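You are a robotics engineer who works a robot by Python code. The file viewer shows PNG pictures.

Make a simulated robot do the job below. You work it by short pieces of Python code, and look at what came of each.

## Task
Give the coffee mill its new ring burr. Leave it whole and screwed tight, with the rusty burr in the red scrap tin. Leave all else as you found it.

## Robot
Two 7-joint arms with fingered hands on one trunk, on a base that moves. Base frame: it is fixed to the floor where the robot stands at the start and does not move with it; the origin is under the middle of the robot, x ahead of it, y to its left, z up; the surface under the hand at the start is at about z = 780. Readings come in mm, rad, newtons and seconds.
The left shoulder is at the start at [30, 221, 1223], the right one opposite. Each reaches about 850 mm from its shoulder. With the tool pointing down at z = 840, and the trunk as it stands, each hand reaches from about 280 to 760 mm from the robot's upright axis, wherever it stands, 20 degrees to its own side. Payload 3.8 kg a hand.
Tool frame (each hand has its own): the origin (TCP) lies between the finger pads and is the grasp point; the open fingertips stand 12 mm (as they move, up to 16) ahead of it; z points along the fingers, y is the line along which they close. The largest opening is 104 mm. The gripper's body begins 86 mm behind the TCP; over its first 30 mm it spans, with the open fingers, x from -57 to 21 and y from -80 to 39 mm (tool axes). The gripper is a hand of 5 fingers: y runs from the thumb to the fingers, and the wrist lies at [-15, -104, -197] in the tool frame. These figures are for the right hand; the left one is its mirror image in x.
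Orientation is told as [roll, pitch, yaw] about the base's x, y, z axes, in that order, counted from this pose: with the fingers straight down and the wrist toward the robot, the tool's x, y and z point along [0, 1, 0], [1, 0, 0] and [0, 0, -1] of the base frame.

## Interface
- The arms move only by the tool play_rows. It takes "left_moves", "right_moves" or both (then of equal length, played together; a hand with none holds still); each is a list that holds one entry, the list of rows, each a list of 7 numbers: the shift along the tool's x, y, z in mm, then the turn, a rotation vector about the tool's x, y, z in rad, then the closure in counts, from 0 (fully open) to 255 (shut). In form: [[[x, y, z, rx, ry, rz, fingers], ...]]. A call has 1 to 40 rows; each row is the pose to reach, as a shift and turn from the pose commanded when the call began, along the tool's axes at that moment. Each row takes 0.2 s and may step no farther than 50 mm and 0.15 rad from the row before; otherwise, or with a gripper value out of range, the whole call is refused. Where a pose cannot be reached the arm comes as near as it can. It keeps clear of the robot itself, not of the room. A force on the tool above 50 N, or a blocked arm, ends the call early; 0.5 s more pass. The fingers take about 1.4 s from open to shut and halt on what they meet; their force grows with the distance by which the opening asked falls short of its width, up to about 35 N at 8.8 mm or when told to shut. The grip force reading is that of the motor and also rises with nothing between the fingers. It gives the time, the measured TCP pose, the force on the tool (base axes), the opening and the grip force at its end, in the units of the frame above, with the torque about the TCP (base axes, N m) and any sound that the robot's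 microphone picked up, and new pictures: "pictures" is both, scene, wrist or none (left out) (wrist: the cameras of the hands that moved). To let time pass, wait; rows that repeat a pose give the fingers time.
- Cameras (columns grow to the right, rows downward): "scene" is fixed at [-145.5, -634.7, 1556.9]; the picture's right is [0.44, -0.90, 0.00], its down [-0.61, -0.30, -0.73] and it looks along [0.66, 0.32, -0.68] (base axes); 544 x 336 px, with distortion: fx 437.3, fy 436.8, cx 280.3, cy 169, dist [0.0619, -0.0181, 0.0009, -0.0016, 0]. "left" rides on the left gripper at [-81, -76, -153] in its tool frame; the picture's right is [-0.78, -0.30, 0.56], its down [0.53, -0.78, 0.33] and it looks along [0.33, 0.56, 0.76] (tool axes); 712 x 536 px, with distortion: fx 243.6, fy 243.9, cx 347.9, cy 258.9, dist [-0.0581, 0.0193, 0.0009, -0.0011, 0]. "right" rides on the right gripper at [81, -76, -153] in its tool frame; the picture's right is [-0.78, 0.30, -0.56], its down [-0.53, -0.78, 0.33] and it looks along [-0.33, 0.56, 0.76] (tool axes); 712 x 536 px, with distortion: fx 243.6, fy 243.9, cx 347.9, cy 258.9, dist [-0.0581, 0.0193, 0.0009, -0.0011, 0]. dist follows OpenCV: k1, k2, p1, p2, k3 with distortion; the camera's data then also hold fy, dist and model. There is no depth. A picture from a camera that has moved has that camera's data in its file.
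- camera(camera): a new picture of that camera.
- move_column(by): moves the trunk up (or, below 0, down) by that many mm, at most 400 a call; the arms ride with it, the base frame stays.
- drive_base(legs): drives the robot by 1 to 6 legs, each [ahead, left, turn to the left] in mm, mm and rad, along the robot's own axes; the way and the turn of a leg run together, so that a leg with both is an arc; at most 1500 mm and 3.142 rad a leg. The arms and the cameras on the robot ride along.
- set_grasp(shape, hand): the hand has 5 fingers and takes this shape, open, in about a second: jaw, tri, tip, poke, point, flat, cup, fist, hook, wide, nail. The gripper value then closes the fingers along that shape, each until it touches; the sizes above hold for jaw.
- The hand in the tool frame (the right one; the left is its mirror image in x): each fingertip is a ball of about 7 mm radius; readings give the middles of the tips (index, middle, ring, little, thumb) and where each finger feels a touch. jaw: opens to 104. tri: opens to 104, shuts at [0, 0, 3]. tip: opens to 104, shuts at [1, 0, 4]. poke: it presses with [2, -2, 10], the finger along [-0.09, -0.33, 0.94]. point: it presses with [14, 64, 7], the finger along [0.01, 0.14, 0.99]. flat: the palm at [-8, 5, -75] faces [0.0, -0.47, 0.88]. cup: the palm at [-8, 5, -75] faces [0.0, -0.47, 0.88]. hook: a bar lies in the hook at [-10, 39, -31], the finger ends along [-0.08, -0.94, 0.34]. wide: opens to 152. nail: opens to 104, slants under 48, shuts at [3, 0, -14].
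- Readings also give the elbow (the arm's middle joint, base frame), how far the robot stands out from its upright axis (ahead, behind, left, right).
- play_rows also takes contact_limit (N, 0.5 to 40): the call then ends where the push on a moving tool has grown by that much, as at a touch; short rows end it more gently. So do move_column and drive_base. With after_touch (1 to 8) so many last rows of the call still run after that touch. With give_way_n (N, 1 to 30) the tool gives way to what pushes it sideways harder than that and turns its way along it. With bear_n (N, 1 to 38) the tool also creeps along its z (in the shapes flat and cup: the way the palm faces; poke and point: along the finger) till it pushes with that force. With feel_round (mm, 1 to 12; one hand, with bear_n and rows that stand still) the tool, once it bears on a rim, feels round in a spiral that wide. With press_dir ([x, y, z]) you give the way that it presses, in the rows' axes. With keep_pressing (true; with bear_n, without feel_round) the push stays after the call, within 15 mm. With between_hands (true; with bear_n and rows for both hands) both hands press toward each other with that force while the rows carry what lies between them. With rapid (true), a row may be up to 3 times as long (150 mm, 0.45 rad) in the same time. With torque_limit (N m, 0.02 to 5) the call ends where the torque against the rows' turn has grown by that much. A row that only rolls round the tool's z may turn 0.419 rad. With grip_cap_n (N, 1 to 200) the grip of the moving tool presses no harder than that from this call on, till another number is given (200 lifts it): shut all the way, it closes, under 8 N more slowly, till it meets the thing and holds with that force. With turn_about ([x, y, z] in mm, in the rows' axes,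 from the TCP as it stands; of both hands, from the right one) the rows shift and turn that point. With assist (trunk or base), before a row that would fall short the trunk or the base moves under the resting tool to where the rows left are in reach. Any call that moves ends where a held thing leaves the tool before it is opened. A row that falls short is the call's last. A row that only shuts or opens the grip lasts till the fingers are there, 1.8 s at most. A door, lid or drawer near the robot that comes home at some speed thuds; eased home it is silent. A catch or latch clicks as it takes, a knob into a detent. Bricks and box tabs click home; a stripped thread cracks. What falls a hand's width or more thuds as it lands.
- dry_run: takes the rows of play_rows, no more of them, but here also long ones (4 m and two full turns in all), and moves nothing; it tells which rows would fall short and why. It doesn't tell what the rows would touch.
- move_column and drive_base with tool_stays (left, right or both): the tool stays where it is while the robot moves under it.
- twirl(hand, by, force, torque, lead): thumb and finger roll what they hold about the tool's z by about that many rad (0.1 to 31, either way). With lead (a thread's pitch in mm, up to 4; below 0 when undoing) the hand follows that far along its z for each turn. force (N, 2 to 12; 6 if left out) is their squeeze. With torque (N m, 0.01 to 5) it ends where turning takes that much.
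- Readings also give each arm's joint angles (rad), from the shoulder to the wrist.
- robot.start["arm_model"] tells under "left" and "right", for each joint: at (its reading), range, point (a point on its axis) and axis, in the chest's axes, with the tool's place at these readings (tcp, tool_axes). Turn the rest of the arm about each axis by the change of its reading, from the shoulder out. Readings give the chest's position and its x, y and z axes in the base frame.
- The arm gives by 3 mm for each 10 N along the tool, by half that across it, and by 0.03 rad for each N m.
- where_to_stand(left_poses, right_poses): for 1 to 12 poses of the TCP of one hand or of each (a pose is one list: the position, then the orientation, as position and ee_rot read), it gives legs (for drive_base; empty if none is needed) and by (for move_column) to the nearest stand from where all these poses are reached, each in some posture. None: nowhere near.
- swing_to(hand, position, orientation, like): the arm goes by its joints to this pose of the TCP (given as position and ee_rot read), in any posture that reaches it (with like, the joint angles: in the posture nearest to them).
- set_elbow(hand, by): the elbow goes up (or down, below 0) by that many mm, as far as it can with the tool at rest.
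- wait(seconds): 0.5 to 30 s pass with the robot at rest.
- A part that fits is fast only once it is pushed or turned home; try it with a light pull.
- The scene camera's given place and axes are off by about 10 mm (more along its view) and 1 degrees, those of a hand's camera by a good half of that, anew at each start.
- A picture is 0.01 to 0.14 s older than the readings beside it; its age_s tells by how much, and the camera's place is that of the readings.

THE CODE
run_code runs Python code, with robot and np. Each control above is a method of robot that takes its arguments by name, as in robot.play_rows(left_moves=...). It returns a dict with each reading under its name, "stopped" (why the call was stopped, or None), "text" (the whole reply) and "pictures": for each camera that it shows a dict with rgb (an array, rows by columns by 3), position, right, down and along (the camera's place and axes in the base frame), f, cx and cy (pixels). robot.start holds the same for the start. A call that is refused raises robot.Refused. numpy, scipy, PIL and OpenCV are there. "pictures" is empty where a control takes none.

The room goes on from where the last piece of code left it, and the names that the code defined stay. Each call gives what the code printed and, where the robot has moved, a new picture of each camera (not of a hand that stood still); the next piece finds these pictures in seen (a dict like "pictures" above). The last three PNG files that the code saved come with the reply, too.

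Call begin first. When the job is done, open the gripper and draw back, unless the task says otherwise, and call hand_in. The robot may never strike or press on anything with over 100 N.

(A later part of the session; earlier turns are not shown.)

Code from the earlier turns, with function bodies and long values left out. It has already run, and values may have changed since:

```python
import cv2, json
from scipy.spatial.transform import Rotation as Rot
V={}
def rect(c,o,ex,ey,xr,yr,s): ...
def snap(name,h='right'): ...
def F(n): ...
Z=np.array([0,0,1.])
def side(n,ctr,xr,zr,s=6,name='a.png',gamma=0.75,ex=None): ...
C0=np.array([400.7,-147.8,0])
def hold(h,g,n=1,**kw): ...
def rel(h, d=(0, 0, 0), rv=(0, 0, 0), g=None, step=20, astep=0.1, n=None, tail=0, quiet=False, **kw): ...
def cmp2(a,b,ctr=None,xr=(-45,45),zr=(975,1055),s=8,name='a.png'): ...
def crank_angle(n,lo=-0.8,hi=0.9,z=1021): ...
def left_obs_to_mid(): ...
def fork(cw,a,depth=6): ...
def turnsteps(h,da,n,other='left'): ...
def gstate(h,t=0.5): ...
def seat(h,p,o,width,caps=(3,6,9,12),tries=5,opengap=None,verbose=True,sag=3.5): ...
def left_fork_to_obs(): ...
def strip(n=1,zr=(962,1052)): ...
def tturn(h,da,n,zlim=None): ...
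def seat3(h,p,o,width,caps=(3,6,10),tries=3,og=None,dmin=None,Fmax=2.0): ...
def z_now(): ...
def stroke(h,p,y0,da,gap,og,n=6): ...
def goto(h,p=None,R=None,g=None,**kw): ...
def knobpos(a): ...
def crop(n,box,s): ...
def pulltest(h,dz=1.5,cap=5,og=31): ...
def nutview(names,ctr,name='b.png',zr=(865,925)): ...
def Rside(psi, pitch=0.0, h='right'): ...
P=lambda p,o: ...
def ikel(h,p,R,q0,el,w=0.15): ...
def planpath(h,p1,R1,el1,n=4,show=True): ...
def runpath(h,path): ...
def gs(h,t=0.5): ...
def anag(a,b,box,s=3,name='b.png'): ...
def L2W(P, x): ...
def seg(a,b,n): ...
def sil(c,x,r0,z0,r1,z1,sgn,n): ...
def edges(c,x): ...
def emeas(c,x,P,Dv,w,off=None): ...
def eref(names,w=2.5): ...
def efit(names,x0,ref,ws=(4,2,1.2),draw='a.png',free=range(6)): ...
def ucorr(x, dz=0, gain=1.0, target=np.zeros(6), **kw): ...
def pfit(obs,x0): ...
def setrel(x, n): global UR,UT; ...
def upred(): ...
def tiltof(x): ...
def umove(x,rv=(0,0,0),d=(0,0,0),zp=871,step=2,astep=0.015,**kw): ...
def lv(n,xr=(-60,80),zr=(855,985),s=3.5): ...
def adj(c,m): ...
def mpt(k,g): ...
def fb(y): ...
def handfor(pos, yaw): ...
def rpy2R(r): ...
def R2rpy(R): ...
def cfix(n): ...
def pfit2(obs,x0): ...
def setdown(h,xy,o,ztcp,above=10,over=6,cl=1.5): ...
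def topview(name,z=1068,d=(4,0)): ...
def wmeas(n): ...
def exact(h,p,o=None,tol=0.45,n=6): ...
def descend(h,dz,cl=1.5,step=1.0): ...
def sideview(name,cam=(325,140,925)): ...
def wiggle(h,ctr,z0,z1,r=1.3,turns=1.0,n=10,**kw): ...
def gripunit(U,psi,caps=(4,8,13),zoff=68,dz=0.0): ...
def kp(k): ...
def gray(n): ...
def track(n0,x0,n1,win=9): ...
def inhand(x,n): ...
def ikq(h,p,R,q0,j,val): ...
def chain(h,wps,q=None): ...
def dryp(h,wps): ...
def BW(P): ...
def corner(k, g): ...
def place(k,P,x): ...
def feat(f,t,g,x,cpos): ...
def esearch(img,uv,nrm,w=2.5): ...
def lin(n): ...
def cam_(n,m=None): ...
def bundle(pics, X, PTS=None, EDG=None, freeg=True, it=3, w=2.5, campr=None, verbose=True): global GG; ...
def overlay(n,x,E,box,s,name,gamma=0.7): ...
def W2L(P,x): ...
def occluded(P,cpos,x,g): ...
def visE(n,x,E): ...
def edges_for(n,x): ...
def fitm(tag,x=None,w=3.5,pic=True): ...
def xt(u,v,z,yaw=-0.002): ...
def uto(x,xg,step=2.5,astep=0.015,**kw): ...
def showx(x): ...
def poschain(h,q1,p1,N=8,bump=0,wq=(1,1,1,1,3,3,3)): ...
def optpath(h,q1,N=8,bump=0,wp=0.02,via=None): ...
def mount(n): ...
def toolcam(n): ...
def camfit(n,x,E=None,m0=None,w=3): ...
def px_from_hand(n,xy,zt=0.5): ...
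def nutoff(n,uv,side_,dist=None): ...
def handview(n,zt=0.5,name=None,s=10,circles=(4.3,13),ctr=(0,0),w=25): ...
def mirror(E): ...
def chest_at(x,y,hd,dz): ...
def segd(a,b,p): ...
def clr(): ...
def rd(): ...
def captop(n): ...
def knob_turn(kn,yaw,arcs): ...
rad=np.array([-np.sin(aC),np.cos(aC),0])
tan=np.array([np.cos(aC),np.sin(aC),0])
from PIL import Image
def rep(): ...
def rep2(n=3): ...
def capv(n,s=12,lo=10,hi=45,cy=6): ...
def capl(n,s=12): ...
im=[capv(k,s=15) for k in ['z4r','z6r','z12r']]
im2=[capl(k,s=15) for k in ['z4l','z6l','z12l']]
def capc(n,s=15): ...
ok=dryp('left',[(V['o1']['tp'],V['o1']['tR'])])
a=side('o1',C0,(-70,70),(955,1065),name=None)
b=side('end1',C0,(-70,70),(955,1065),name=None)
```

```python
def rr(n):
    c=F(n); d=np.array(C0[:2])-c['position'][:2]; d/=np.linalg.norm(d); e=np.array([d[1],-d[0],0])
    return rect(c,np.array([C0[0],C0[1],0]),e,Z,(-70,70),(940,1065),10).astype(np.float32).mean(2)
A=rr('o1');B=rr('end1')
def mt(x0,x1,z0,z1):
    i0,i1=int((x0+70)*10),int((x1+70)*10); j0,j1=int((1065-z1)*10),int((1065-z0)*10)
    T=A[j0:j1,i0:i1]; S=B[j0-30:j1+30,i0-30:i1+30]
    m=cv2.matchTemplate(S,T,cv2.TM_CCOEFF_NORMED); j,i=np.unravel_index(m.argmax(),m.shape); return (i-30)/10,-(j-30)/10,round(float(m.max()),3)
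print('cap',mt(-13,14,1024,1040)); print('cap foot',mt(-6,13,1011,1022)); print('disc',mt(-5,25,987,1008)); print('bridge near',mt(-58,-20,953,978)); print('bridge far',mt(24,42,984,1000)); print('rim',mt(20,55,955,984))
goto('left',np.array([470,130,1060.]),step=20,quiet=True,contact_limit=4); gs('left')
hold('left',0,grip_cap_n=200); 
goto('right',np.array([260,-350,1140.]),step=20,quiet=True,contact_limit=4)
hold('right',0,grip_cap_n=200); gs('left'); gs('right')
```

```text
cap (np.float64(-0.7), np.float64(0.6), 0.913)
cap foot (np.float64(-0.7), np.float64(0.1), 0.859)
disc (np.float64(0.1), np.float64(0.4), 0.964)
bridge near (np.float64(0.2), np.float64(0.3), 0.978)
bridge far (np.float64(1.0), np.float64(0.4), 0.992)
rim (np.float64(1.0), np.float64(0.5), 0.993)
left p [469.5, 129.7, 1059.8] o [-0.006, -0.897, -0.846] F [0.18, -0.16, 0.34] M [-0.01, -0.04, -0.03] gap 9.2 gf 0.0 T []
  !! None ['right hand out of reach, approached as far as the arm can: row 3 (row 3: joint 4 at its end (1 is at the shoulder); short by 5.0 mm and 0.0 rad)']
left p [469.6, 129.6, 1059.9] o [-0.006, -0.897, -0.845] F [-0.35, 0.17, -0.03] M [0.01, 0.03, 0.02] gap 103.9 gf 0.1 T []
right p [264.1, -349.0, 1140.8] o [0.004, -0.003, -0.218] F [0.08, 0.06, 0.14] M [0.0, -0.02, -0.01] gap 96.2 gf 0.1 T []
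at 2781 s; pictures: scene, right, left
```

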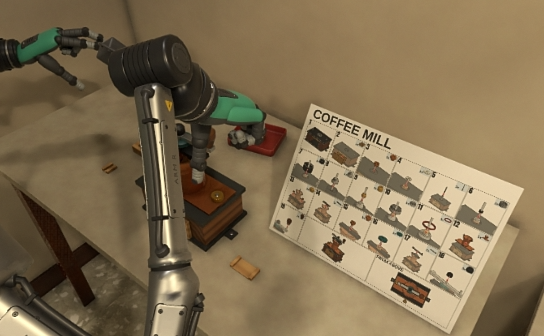

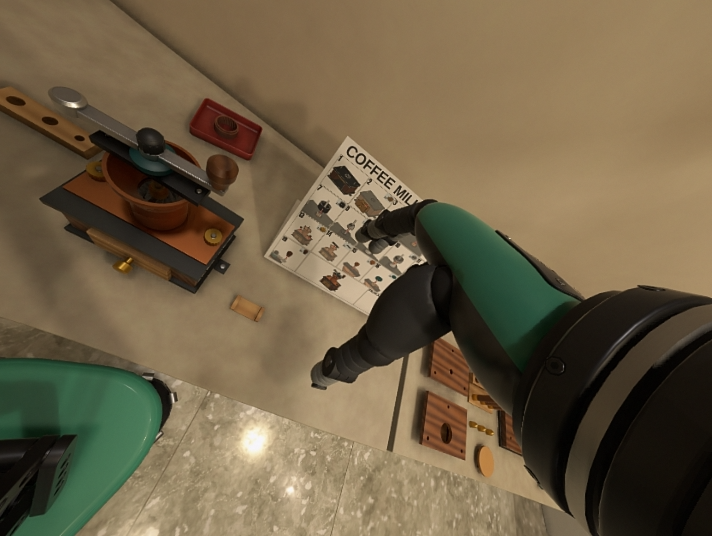

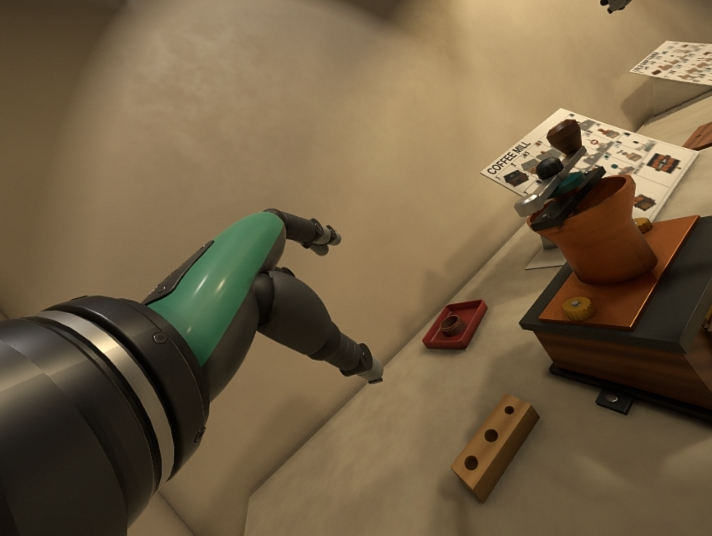

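Request:
hand_in()

```text
Handed in.
```

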